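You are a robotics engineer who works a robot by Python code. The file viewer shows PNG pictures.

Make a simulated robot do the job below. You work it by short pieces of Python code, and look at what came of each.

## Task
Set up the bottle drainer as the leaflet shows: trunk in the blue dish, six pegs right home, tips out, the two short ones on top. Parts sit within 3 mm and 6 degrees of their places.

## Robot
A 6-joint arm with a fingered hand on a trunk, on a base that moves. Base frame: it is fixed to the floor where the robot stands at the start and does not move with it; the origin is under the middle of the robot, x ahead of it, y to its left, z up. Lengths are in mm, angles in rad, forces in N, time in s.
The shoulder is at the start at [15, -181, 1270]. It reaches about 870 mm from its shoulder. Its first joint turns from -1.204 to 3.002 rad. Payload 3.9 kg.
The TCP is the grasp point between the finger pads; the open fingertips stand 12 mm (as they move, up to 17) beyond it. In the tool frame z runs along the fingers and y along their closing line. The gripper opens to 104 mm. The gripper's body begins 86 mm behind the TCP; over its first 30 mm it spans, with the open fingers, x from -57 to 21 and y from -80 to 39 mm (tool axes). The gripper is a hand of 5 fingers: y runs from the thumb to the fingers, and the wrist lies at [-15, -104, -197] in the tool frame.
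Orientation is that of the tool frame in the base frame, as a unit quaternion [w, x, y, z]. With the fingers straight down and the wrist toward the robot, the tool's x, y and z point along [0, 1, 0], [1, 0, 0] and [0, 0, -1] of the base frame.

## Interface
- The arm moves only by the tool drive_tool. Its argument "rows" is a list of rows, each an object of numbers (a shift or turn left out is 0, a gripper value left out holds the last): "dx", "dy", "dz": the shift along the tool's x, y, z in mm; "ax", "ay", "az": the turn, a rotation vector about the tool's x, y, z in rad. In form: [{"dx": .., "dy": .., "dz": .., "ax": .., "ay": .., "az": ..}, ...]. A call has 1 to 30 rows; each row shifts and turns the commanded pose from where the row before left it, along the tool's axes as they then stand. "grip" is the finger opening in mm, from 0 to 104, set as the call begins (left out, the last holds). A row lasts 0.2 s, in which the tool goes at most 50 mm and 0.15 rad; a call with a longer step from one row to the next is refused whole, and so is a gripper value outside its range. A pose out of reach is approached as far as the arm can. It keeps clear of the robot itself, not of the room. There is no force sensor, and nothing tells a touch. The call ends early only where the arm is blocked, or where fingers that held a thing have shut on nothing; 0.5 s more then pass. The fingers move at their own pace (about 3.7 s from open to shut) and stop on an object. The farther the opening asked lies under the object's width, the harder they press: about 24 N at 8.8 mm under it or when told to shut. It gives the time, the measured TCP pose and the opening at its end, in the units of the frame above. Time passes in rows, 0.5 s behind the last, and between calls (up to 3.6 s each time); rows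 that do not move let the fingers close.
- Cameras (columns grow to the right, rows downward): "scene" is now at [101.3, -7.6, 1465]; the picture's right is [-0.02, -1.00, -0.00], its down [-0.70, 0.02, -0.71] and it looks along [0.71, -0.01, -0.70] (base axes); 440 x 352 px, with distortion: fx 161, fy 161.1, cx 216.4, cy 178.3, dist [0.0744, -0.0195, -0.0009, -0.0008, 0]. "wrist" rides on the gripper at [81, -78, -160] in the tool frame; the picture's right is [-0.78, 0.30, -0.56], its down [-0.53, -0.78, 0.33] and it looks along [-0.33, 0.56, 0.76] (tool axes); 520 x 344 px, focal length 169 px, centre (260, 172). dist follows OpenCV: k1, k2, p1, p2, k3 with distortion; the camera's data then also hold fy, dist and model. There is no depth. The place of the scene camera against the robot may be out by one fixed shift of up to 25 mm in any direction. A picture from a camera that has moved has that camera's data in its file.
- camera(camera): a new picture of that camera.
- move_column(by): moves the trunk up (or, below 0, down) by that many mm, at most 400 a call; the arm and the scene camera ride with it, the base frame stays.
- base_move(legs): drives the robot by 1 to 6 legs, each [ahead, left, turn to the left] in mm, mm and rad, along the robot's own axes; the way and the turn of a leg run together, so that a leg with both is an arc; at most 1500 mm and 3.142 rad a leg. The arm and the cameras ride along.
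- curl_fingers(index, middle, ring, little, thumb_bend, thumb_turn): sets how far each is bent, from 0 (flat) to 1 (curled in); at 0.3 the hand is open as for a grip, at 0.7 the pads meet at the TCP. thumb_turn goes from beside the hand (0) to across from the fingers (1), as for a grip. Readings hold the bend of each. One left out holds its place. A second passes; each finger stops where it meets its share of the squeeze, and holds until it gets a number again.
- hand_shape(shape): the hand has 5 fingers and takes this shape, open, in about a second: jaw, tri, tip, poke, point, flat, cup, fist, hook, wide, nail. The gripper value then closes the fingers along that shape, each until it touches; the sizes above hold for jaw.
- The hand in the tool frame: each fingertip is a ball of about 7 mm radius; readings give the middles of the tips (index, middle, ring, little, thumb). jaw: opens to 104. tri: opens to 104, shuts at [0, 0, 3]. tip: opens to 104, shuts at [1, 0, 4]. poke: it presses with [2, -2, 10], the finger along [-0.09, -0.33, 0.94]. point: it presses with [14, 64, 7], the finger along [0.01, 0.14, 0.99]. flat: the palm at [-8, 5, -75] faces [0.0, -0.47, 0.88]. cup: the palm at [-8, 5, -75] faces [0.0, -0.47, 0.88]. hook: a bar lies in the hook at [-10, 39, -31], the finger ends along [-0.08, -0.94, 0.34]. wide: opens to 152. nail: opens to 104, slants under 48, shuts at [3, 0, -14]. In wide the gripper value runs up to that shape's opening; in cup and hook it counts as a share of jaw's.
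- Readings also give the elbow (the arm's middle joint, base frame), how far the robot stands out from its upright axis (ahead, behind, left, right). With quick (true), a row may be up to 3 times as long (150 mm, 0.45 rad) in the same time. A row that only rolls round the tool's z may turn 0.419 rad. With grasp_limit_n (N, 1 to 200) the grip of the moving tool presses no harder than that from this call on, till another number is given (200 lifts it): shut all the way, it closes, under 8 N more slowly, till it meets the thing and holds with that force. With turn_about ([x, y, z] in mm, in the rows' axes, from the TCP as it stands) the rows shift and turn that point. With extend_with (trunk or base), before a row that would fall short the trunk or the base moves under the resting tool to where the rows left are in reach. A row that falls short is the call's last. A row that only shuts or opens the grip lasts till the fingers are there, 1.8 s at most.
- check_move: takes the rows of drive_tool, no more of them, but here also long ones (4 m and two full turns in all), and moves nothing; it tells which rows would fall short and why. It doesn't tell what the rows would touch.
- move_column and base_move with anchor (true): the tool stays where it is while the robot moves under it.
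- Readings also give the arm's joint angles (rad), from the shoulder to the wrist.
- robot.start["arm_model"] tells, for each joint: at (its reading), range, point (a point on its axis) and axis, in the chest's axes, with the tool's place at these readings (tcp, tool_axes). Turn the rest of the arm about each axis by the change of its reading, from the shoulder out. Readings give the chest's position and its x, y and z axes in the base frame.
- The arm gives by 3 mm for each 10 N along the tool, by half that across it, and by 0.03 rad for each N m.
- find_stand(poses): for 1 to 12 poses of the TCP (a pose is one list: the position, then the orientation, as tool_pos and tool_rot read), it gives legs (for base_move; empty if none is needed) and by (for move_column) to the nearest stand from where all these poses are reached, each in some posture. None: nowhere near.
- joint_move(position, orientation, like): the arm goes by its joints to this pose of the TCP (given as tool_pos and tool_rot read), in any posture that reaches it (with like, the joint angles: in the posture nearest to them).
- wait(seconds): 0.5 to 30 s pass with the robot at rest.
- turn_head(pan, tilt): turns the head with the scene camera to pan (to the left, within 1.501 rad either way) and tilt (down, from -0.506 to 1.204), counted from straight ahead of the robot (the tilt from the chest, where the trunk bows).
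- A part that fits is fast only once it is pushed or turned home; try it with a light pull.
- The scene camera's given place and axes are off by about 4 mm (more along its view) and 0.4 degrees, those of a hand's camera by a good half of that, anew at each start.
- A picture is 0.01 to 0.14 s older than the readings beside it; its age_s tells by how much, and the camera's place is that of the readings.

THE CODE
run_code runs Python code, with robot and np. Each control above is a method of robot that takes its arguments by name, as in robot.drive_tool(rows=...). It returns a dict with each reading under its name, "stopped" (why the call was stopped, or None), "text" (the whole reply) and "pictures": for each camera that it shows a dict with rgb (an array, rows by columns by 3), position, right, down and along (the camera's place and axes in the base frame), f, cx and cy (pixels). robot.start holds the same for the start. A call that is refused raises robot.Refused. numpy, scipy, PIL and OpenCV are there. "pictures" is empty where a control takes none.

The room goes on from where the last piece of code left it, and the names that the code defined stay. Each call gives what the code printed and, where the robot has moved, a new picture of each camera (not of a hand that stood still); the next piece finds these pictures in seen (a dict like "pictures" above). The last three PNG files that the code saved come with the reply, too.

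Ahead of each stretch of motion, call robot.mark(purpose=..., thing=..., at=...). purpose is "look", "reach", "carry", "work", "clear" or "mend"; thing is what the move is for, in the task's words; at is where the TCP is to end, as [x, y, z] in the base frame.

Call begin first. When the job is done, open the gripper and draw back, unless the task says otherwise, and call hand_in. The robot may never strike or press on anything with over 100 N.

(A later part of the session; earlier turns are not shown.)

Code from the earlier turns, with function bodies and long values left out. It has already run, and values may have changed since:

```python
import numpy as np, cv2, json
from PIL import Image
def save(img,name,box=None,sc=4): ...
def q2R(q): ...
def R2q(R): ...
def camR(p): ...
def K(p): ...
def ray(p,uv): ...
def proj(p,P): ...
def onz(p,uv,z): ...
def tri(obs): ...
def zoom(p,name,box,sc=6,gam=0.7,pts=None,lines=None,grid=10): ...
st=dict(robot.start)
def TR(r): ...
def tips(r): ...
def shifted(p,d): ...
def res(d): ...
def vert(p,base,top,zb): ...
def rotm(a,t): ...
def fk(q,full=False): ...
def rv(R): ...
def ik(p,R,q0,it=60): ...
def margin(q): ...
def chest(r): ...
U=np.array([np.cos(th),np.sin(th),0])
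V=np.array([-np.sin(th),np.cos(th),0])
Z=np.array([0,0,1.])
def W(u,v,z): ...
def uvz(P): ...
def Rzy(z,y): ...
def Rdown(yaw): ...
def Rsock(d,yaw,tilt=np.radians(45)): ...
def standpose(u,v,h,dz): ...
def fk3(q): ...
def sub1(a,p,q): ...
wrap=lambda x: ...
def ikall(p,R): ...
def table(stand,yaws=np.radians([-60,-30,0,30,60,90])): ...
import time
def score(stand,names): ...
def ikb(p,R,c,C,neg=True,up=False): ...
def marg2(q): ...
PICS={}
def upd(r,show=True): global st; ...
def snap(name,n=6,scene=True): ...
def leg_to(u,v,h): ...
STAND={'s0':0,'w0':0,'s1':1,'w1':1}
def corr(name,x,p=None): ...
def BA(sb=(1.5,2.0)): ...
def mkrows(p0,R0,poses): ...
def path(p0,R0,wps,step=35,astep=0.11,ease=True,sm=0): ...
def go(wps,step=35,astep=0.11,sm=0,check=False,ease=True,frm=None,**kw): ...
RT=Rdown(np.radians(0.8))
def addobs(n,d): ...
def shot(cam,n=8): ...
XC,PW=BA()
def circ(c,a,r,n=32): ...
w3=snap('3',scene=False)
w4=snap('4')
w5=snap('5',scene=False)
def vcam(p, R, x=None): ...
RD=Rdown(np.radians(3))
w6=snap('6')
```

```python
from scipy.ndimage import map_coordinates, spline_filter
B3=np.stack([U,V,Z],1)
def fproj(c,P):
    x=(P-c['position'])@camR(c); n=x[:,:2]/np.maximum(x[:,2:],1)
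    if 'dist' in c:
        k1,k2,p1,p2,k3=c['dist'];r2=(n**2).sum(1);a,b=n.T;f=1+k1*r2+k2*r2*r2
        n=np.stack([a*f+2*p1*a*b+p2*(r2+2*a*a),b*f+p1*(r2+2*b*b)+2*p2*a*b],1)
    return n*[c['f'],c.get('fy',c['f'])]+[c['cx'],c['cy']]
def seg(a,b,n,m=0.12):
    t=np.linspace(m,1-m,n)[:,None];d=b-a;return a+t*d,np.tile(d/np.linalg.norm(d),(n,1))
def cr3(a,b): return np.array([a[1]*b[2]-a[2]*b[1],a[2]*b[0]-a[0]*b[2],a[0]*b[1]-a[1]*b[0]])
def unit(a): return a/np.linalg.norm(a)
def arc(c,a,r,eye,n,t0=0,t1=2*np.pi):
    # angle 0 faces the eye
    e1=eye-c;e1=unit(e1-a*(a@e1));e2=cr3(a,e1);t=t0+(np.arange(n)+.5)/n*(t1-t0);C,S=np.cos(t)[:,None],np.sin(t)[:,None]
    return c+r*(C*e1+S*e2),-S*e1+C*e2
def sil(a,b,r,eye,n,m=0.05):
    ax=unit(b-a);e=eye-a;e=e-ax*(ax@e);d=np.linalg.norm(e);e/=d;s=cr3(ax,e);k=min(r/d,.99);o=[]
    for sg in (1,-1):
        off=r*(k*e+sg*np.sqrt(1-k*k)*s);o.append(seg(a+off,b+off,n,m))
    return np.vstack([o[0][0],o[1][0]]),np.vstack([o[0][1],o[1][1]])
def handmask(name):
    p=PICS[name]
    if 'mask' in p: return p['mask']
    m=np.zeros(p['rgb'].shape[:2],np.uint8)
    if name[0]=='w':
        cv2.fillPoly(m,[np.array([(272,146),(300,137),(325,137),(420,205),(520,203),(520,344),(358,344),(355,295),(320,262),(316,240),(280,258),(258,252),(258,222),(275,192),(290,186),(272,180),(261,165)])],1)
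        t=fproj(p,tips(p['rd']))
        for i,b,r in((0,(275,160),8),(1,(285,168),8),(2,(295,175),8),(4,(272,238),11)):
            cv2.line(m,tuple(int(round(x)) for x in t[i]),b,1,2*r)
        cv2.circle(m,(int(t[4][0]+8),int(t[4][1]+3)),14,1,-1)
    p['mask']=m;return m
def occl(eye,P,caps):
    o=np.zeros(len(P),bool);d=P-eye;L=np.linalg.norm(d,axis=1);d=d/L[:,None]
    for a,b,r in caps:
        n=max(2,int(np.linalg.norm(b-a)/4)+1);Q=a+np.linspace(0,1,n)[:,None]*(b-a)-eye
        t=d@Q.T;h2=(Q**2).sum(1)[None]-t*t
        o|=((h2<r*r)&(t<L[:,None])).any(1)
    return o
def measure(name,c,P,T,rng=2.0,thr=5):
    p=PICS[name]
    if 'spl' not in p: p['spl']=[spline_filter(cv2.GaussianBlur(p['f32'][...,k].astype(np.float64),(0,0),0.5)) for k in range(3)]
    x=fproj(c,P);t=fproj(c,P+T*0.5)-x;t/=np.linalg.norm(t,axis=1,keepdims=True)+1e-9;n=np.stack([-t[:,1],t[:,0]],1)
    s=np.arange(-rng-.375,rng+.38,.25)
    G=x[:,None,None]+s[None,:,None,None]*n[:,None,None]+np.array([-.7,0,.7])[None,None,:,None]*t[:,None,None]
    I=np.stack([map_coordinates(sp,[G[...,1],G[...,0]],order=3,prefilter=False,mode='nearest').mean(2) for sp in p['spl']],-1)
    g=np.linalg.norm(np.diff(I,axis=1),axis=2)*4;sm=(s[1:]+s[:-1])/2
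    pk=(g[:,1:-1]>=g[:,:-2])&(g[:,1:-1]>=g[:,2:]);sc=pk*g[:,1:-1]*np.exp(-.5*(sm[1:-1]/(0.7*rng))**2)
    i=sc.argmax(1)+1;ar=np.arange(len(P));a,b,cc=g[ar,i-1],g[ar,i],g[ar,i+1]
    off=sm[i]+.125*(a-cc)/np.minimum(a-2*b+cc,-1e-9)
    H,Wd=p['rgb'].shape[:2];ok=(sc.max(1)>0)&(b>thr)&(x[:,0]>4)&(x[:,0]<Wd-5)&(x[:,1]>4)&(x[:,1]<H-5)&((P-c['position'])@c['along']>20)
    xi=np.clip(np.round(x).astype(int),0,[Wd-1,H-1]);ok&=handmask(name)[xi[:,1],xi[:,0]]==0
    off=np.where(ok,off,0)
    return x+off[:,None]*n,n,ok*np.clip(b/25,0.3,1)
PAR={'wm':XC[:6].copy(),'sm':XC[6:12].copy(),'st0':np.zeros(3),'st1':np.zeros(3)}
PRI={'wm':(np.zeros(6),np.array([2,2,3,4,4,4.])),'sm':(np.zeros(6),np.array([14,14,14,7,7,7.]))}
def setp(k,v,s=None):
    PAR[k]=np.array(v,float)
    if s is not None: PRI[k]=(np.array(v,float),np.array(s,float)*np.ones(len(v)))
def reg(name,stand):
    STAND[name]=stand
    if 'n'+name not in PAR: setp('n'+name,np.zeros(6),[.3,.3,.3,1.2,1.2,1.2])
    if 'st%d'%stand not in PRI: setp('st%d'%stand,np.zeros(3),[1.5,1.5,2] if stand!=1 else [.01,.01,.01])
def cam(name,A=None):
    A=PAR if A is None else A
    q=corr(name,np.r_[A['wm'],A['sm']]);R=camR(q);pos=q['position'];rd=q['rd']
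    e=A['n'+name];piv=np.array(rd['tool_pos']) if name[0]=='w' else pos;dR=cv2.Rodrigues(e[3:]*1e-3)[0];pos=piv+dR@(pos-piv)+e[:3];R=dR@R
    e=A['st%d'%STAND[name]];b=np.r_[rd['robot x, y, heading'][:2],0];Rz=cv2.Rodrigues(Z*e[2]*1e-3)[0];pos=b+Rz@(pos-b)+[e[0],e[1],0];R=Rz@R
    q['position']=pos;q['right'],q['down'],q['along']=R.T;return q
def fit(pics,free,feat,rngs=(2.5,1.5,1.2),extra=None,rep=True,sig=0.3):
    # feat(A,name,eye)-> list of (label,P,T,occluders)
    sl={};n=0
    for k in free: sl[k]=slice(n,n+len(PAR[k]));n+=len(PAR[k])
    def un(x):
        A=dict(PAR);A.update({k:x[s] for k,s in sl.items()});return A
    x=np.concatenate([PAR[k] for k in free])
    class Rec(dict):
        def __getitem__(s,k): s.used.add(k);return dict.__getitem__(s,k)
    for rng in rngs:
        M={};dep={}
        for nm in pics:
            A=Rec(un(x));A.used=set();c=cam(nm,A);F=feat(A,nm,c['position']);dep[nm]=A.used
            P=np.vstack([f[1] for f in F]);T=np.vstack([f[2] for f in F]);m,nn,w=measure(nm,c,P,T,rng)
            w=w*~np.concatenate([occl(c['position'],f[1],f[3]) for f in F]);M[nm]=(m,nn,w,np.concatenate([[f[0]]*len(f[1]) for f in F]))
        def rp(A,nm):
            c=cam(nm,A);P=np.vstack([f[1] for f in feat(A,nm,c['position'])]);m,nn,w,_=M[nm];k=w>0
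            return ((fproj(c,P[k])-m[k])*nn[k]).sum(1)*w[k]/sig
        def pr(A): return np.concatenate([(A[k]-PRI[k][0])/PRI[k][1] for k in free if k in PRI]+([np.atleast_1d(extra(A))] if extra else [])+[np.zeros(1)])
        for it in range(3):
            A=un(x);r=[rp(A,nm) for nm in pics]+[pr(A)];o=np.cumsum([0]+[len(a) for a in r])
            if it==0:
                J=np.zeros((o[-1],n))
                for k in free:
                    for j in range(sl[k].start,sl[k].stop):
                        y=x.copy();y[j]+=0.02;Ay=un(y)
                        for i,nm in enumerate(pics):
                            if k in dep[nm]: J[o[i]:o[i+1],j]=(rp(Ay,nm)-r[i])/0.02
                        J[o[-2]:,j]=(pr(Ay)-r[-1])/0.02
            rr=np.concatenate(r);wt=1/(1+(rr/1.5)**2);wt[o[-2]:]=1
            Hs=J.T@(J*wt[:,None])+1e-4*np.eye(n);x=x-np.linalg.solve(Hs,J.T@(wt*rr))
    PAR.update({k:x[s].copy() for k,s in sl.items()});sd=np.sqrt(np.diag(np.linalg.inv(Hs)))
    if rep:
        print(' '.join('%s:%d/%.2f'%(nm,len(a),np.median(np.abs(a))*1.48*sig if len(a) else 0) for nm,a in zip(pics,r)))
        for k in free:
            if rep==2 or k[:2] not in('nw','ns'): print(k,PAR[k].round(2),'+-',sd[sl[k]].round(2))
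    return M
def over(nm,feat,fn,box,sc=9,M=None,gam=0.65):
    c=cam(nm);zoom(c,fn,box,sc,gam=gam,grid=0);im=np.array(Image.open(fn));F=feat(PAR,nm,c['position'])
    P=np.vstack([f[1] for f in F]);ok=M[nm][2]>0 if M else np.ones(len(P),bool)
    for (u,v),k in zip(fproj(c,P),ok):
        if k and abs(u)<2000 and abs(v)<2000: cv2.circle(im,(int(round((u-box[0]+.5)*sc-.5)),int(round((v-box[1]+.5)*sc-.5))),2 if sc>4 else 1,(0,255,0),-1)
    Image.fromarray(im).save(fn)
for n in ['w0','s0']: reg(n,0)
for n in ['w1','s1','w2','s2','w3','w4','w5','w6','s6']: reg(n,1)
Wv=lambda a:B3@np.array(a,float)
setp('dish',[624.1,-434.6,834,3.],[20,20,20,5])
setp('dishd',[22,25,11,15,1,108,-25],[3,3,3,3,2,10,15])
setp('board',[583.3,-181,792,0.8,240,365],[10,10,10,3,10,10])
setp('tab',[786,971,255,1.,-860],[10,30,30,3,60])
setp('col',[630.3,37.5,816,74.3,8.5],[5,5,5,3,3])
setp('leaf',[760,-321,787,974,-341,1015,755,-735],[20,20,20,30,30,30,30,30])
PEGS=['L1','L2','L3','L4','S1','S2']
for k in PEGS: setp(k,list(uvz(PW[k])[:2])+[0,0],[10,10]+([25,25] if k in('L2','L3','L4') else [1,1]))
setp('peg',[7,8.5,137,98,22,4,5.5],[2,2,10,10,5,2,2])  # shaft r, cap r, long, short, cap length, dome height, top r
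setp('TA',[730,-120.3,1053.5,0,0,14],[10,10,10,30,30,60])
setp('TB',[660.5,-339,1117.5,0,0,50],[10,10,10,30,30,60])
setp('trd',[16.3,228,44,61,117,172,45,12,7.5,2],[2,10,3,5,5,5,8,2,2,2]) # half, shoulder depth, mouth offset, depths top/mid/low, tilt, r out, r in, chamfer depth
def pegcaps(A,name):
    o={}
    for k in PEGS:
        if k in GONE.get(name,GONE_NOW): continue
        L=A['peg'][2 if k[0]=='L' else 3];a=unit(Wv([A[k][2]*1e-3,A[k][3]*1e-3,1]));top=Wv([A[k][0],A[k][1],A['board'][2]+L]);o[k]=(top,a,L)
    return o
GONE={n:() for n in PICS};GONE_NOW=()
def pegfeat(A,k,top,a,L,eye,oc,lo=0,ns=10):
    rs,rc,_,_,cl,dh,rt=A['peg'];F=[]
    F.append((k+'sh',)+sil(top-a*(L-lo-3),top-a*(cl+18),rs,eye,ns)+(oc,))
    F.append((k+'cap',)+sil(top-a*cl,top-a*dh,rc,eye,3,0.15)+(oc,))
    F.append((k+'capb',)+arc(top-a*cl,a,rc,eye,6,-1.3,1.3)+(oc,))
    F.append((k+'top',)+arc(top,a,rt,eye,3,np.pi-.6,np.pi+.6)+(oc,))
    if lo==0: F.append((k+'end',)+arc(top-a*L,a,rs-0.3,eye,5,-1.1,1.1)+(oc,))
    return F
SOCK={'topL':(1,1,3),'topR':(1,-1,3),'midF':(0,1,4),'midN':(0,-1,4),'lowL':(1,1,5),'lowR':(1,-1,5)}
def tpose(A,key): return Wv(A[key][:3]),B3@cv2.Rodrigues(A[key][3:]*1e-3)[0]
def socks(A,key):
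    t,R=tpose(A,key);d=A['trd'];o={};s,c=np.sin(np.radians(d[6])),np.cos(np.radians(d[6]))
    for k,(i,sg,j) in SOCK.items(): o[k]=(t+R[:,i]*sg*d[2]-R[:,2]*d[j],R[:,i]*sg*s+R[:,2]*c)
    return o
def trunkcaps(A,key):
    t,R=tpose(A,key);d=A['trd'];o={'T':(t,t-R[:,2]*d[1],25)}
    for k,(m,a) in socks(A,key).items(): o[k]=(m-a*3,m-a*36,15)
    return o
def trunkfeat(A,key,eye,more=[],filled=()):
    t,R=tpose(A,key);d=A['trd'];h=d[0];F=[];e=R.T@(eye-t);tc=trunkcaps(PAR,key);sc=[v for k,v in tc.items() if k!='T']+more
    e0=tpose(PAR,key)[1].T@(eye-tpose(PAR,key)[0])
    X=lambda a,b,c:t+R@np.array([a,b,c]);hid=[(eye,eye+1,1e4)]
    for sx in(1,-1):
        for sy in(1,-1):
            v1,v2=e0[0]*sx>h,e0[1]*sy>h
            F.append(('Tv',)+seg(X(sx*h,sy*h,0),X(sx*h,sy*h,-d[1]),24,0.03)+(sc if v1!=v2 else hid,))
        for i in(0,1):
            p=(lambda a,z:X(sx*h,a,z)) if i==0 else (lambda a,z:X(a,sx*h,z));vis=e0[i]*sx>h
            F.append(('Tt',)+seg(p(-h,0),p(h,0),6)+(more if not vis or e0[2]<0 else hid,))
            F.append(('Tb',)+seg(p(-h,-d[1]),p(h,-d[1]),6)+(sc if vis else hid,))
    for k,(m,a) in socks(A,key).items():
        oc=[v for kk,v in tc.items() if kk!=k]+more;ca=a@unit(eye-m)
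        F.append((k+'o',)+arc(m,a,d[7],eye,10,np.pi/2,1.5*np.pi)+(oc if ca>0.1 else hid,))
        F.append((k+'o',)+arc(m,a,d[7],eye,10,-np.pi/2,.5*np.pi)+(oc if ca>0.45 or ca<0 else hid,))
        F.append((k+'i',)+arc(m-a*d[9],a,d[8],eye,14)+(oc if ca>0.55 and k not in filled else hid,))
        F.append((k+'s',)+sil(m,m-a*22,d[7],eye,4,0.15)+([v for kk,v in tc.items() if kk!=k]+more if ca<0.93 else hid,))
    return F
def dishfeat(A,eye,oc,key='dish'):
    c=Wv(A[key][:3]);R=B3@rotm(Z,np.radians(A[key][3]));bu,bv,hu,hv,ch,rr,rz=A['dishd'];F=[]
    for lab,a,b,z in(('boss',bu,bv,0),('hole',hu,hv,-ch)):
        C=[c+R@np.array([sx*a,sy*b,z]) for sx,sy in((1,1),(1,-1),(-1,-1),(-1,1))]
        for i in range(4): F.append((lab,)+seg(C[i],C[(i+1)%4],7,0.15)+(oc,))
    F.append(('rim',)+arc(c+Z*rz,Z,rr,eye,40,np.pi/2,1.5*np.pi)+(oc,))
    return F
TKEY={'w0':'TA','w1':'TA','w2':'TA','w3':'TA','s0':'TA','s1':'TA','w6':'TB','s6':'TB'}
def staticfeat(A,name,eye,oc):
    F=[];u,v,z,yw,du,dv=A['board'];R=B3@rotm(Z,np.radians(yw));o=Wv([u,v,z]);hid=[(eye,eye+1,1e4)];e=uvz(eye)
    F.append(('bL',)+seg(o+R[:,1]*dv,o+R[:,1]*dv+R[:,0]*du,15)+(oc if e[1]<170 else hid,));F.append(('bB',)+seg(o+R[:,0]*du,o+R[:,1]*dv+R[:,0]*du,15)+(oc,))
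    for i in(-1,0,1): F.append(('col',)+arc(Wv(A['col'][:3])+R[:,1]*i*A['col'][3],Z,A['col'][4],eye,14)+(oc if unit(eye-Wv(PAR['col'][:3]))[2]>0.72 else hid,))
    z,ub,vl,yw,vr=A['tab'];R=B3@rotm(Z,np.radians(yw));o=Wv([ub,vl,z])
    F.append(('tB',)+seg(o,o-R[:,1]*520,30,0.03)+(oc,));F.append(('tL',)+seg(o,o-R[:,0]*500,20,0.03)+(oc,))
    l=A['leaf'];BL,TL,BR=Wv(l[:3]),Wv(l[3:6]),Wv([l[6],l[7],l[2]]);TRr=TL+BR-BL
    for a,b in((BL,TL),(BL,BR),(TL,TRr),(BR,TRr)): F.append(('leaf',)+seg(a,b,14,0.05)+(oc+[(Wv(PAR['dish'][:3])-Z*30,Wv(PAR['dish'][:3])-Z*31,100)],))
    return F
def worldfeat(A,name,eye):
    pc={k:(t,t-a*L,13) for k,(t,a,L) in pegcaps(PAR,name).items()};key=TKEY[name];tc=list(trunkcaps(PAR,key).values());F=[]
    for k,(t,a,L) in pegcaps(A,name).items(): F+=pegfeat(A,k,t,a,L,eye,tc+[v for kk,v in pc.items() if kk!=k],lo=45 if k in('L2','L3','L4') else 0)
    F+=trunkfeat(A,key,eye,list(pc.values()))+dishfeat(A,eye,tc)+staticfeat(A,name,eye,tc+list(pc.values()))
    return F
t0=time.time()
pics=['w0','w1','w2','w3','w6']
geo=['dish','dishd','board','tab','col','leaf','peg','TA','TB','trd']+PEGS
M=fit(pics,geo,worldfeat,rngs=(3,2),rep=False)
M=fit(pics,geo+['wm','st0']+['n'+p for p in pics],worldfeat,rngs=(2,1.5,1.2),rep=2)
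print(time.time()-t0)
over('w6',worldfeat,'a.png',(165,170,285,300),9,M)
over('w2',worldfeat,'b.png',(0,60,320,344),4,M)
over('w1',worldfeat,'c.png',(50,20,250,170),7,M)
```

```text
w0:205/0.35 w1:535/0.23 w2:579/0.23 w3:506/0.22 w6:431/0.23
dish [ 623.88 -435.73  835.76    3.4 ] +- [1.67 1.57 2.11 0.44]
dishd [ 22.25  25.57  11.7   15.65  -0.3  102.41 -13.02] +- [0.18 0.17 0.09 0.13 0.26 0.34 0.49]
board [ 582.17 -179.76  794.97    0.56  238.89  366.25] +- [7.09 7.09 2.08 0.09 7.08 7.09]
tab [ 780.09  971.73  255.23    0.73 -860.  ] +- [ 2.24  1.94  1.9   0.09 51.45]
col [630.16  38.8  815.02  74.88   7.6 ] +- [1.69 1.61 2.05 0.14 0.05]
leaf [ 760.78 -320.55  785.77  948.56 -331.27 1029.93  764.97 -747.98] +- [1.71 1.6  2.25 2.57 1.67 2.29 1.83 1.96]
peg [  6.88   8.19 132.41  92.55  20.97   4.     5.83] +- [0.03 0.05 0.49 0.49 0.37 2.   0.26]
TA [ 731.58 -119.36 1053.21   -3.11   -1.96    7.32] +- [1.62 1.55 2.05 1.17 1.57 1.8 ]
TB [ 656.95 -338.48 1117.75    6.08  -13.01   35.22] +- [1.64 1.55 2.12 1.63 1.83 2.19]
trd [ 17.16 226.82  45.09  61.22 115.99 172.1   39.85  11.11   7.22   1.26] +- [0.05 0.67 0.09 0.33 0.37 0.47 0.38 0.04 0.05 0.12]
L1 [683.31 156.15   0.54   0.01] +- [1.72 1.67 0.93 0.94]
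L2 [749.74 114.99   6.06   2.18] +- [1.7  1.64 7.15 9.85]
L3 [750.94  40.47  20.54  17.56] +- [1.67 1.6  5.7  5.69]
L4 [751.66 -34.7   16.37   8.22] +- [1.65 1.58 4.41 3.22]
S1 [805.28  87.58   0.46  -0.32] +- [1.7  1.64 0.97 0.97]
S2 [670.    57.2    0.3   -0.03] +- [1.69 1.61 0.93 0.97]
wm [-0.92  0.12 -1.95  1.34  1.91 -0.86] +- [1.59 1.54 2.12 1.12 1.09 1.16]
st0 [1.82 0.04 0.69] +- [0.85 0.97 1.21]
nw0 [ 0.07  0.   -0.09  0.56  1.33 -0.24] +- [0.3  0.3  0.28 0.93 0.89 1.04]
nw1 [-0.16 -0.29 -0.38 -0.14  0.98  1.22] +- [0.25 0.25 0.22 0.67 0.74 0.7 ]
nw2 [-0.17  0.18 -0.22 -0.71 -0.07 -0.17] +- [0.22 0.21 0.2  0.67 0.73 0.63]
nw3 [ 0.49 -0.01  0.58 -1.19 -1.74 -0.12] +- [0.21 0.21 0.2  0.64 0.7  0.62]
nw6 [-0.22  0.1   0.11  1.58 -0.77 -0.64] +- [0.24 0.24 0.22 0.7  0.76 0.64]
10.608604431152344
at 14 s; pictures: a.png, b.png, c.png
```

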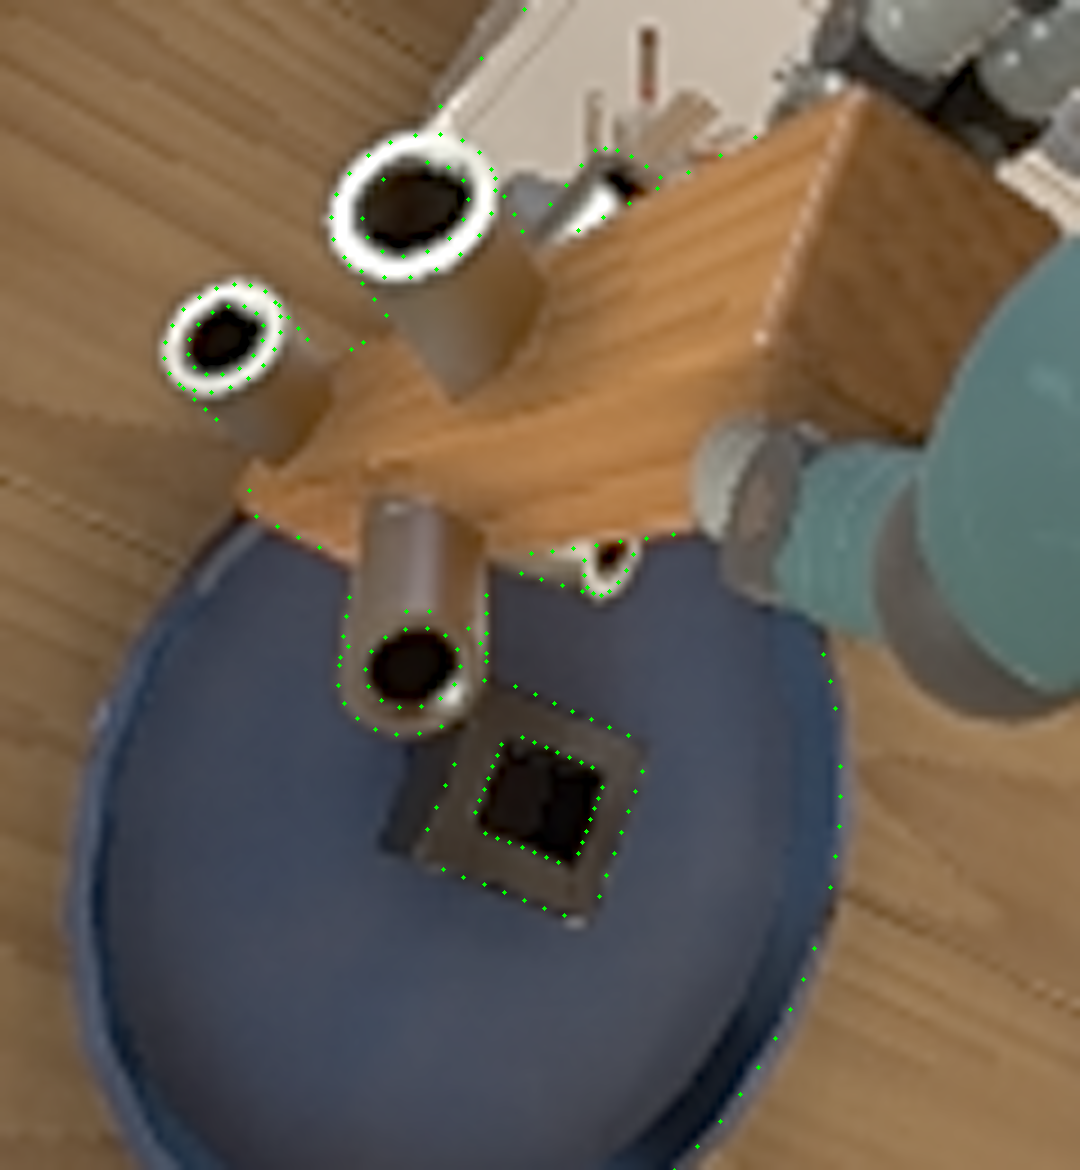

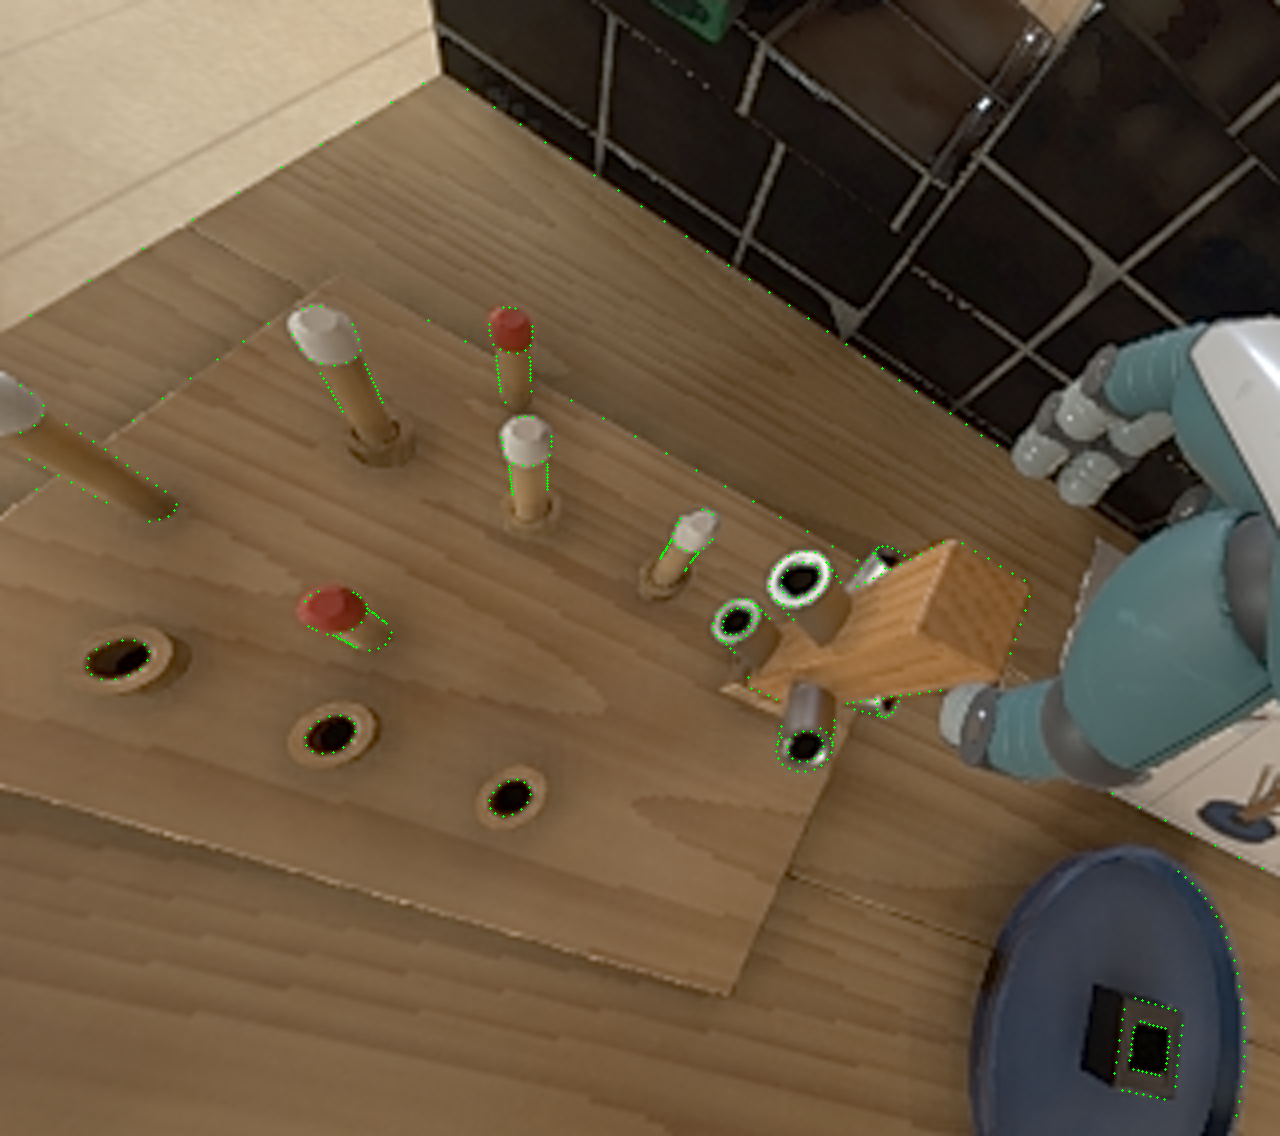

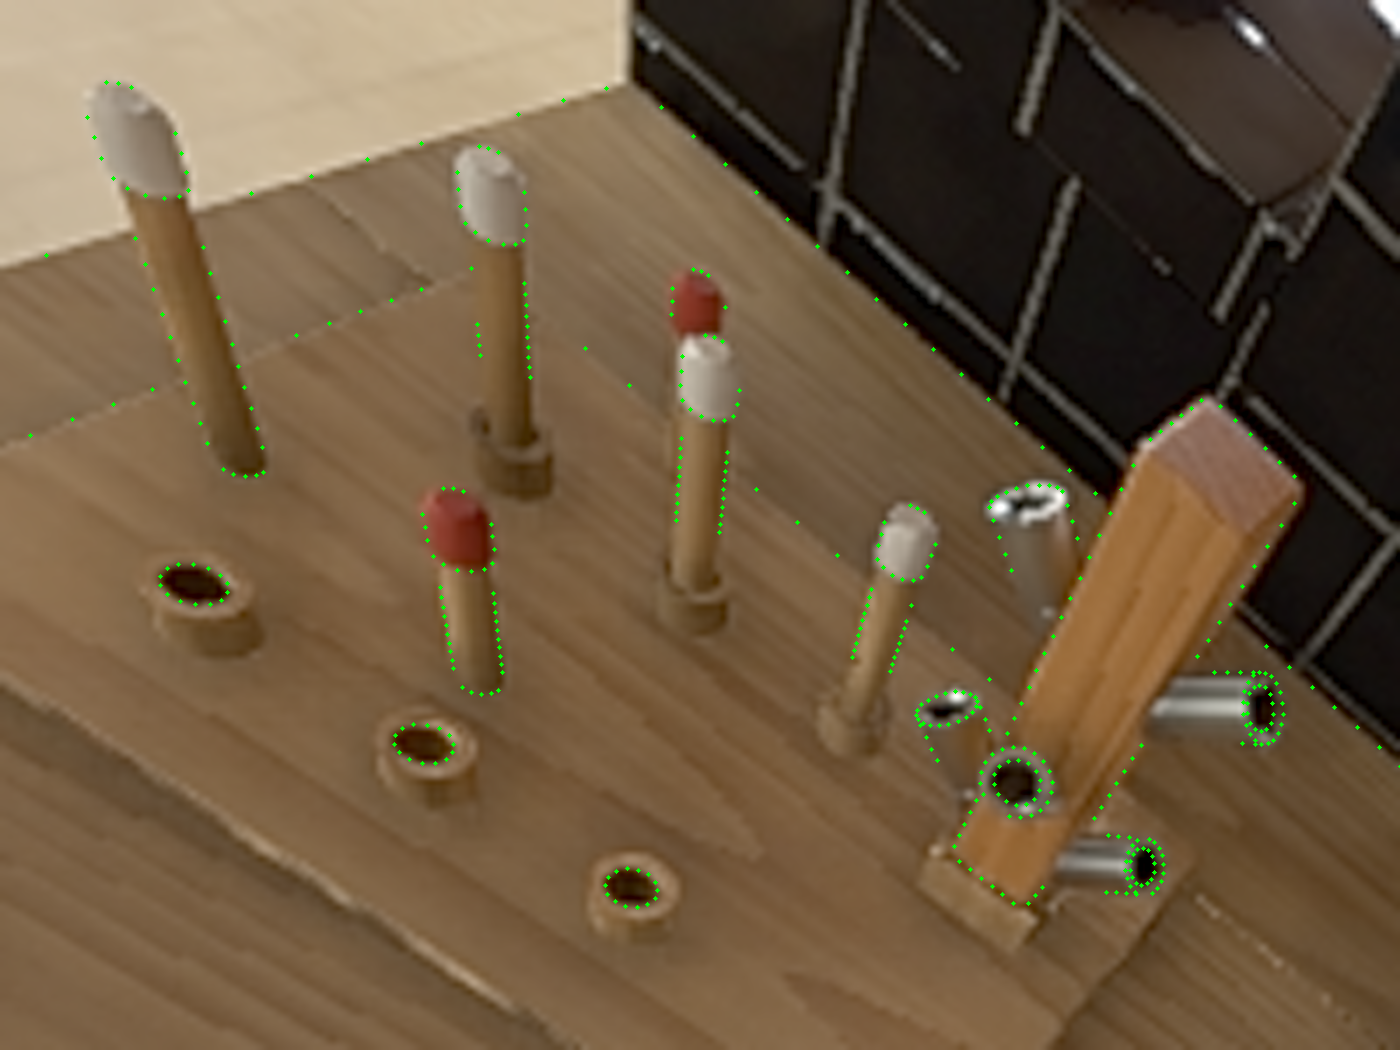

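```python
def toolpose(name=None,rd=None,stand=None):
    # tool pose in the fitted world
    if name: rd=PICS[name]['rd'];stand=STAND[name]
    t,R=TR(rd)
    if name: e=PAR['n'+name];t=t+e[:3];R=cv2.Rodrigues(e[3:]*1e-3)[0]@R
    e=PAR['st%d'%stand];b=np.r_[rd['robot x, y, heading'][:2],0];Rz=rotm(Z,e[2]*1e-3)
    return b+Rz@(t-b)+[e[0],e[1],0],Rz@R
def tocmd(p,R,stand):
    e=PAR.get('st%d'%stand,np.zeros(3));b=np.r_[st['robot x, y, heading'][:2],0];Rz=rotm(Z,e[2]*1e-3)
    return b+Rz.T@(p-b-[e[0],e[1],0]),Rz.T@R
t6,R6=toolpose('w6');tb,Rb=tpose(PAR,'TB');Hp,HR=R6.T@(tb-t6),R6.T@Rb;print(Hp,rv(HR@Rzy(-Z,[1,0,0])))
def trunk_target(ztop):
    Rw=B3@rotm(Z,np.radians(PAR['dish'][3]));R=Rw@HR.T;return Wv([*PAR['dish'][:2],ztop])-R@Hp,R
def trunk_now():
    t,R=TR(st);top=t+R@Hp;Rw=R@HR;tip=top-Rw[:,2]*258
    print('tip-hole',(uvz(tip)-PAR['dish'][:3]).round(2),'top',uvz(top).round(1),'rot',rv(B3.T@Rw@rotm(Z,-np.radians(PAR['dish'][3]))).round(4));return np.r_[uvz(top),rv(B3.T@Rw)*1e3]
go([trunk_target(1113),trunk_target(1101)],step=22,sm=0.4)
x=trunk_now()
w7=snap('7');reg('w7',1);reg('s7',1);setp('TC',x,[3,3,3,15,15,15]);TKEY['w7']='TC';GONE['w7']=()
M=fit(pics+['w7'],['dish','dishd','trd','TA','TB','TC','nw6','nw7'],worldfeat,rngs=(2,1.5,1.2),rep=2)
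t7,R7=toolpose('w7');tb,Rb=tpose(PAR,'TC');print(R7.T@(tb-t7),rv(R7.T@Rb@Rzy(-Z,[1,0,0])));print('tip',uvz(tb-Rb[:,2]*258)-PAR['dish'][:3])
over('w7',worldfeat,'a.png',(160,175,260,265),12,M)
over('s7',worldfeat,'b.png',(305,160,385,245),12)
```

```text
[  0.454  -4.351 -24.029] [-0.015 -0.003  0.009]
t 15.8 stop None tcp uvz [ 627.698 -435.894 1076.   ] gap 27.7 q [0.688, 0.897, 0.0, 1.206, 0.892, -1.382, -0.26] base [24.1, 110.4, 0.305]
  rows 7 err uvz [-0.2 -0.1 -0.9] rot [-0.005 -0.01   0.005]
tip-hole [ 2.1  -1.12  6.31] top [ 623.5 -435.7 1100.1] rot [-0.004 -0.01   0.005]
w0:205/0.33 w1:537/0.22 w2:575/0.23 w3:508/0.23 w6:433/0.23 w7:306/0.32
dish [ 623.82 -435.91  835.59    3.56] +- [0.08 0.14 0.24 0.43]
dishd [ 22.4   25.7   11.7   15.64  -0.32 102.63 -13.14] +- [0.17 0.16 0.09 0.13 0.26 0.24 0.43]
trd [ 17.17 226.18  45.18  61.15 116.11 171.84  39.91  11.12   7.57   0.79] +- [0.04 0.47 0.06 0.29 0.31 0.31 0.34 0.03 0.05 0.11]
TA [ 731.61 -119.42 1053.16   -2.76   -2.35    8.58] +- [0.14 0.09 0.26 0.71 1.02 1.25]
TB [ 657.01 -338.56 1117.7     5.5   -12.27   35.84] +- [0.32 0.27 0.61 1.35 1.48 1.79]
TC [ 624.91 -436.75 1097.96   -7.57   -1.63   93.46] +- [0.37 0.29 0.61 1.41 1.64 2.04]
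nw6 [-0.27  0.04  0.23  1.51 -0.66 -0.73] +- [0.16 0.17 0.16 0.41 0.54 0.29]
nw7 [ 0.19  0.68  0.14  0.29 -0.61  2.29] +- [0.22 0.2  0.2  0.46 0.62 0.46]
[ -1.292  -3.32  -21.81 ] [-0.007 -0.006 -0.018]
tip [ 1.61  -2.769  4.387]
Traceback (most recent call last):
  File "code24", line 24, in <module>
    over('s7',worldfeat,'b.png',(305,160,385,245),12)
    ~~~~^^^^^^^^^^^^^^^^^^^^^^^^^^^^^^^^^^^^^^^^^^^^^
  File "code23", line 109, in over
    c=cam(nm);zoom(c,fn,box,sc,gam=gam,grid=0);im=np.array(Image.open(fn));F=feat(PAR,nm,c['position'])
                                                                             ~~~~^^^^^^^^^^^^^^^^^^^^^^
  File "code23", line 191, in worldfeat
    pc={k:(t,t-a*L,13) for k,(t,a,L) in pegcaps(PAR,name).items()};key=TKEY[name];tc=list(trunkcaps(PAR,key).values());F=[]
                                                                       ~~~~^^^^^^
KeyError: 's7'
at 16 s; pictures: scene, wrist, a.png, b.png
```

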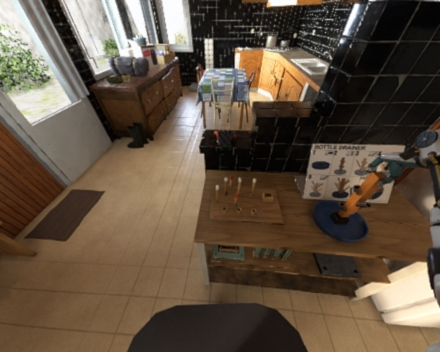

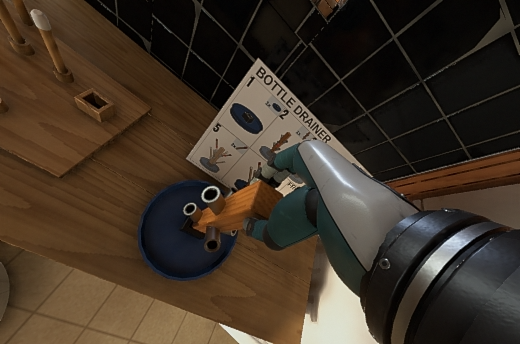

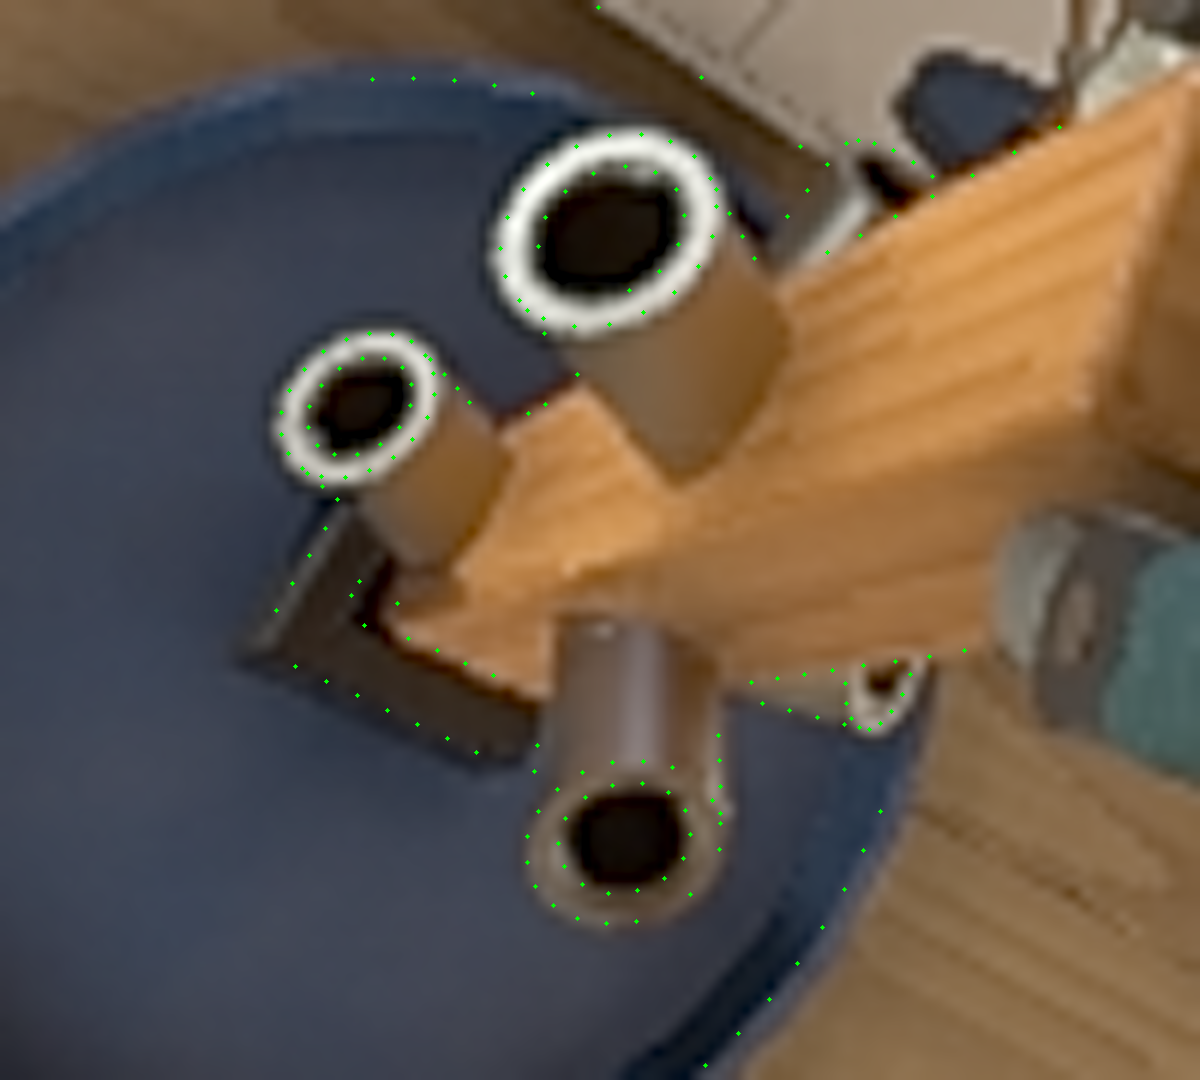

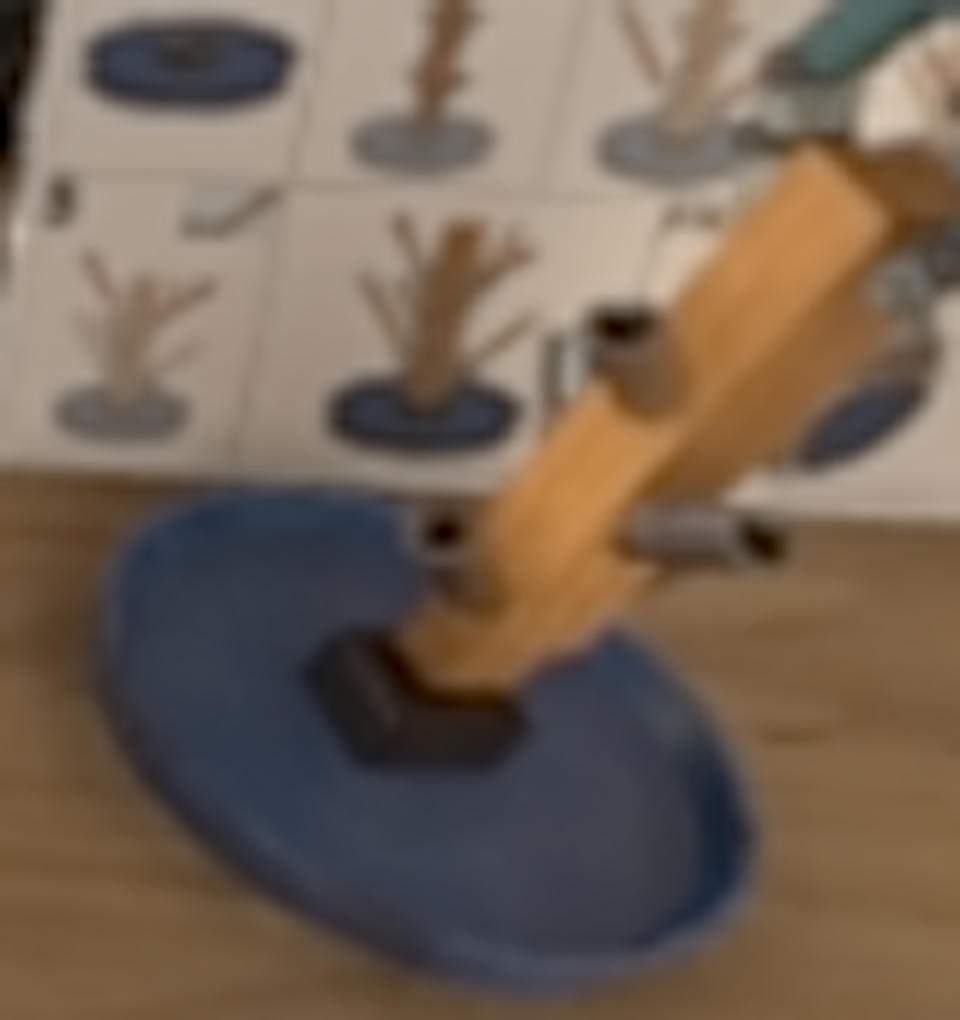

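```python
TKEY['s7']='TC'
for n in ('w4','w5','w6','w7'): print(n,PICS[n]['rd']['fingertips'])
ims=[]
for n in ('w5','w6','w7'):
    zoom(PICS[n],'t.png',(178,172,288,256),7,grid=10,gam=0.7);ims.append(np.array(Image.open('t.png')))
a=ims[1].copy();a[...,0]=ims[2][...,0];a[...,1]=ims[1][...,0];a[...,2]=ims[1][...,0]
Image.fromarray(np.vstack([np.hstack(ims[:2]),np.hstack([ims[2],a])])).save('a.png')
over('w7',worldfeat,'b.png',(125,165,265,290),8)
over('w0',worldfeat,'c.png',(155,85,250,170),11)
```

```text
w4 [[7.7, 22.3, 3.7], [-10.1, 22.3, 4.1], [-25.1, -7.0, -62.0], [-36.3, -8.3, -67.3], [0.2, -23.1, 2.4]]
w5 [[7.7, 22.3, 3.7], [-10.1, 22.3, 4.1], [-25.4, -4.5, -65.3], [-36.6, -6.1, -69.0], [0.2, -23.1, 2.4]]
w6 [[7.7, 22.3, 3.7], [-10.1, 22.3, 4.1], [-25.4, -4.5, -65.3], [-36.6, -6.1, -69.0], [0.2, -23.1, 2.4]]
w7 [[7.7, 22.3, 3.7], [-8.7, 22.2, 3.9], [-25.6, -4.4, -65.7], [-36.6, -6.1, -69.0], [-1.5, -23.0, 2.4]]
at 16 s; pictures: a.png, b.png, c.png
```

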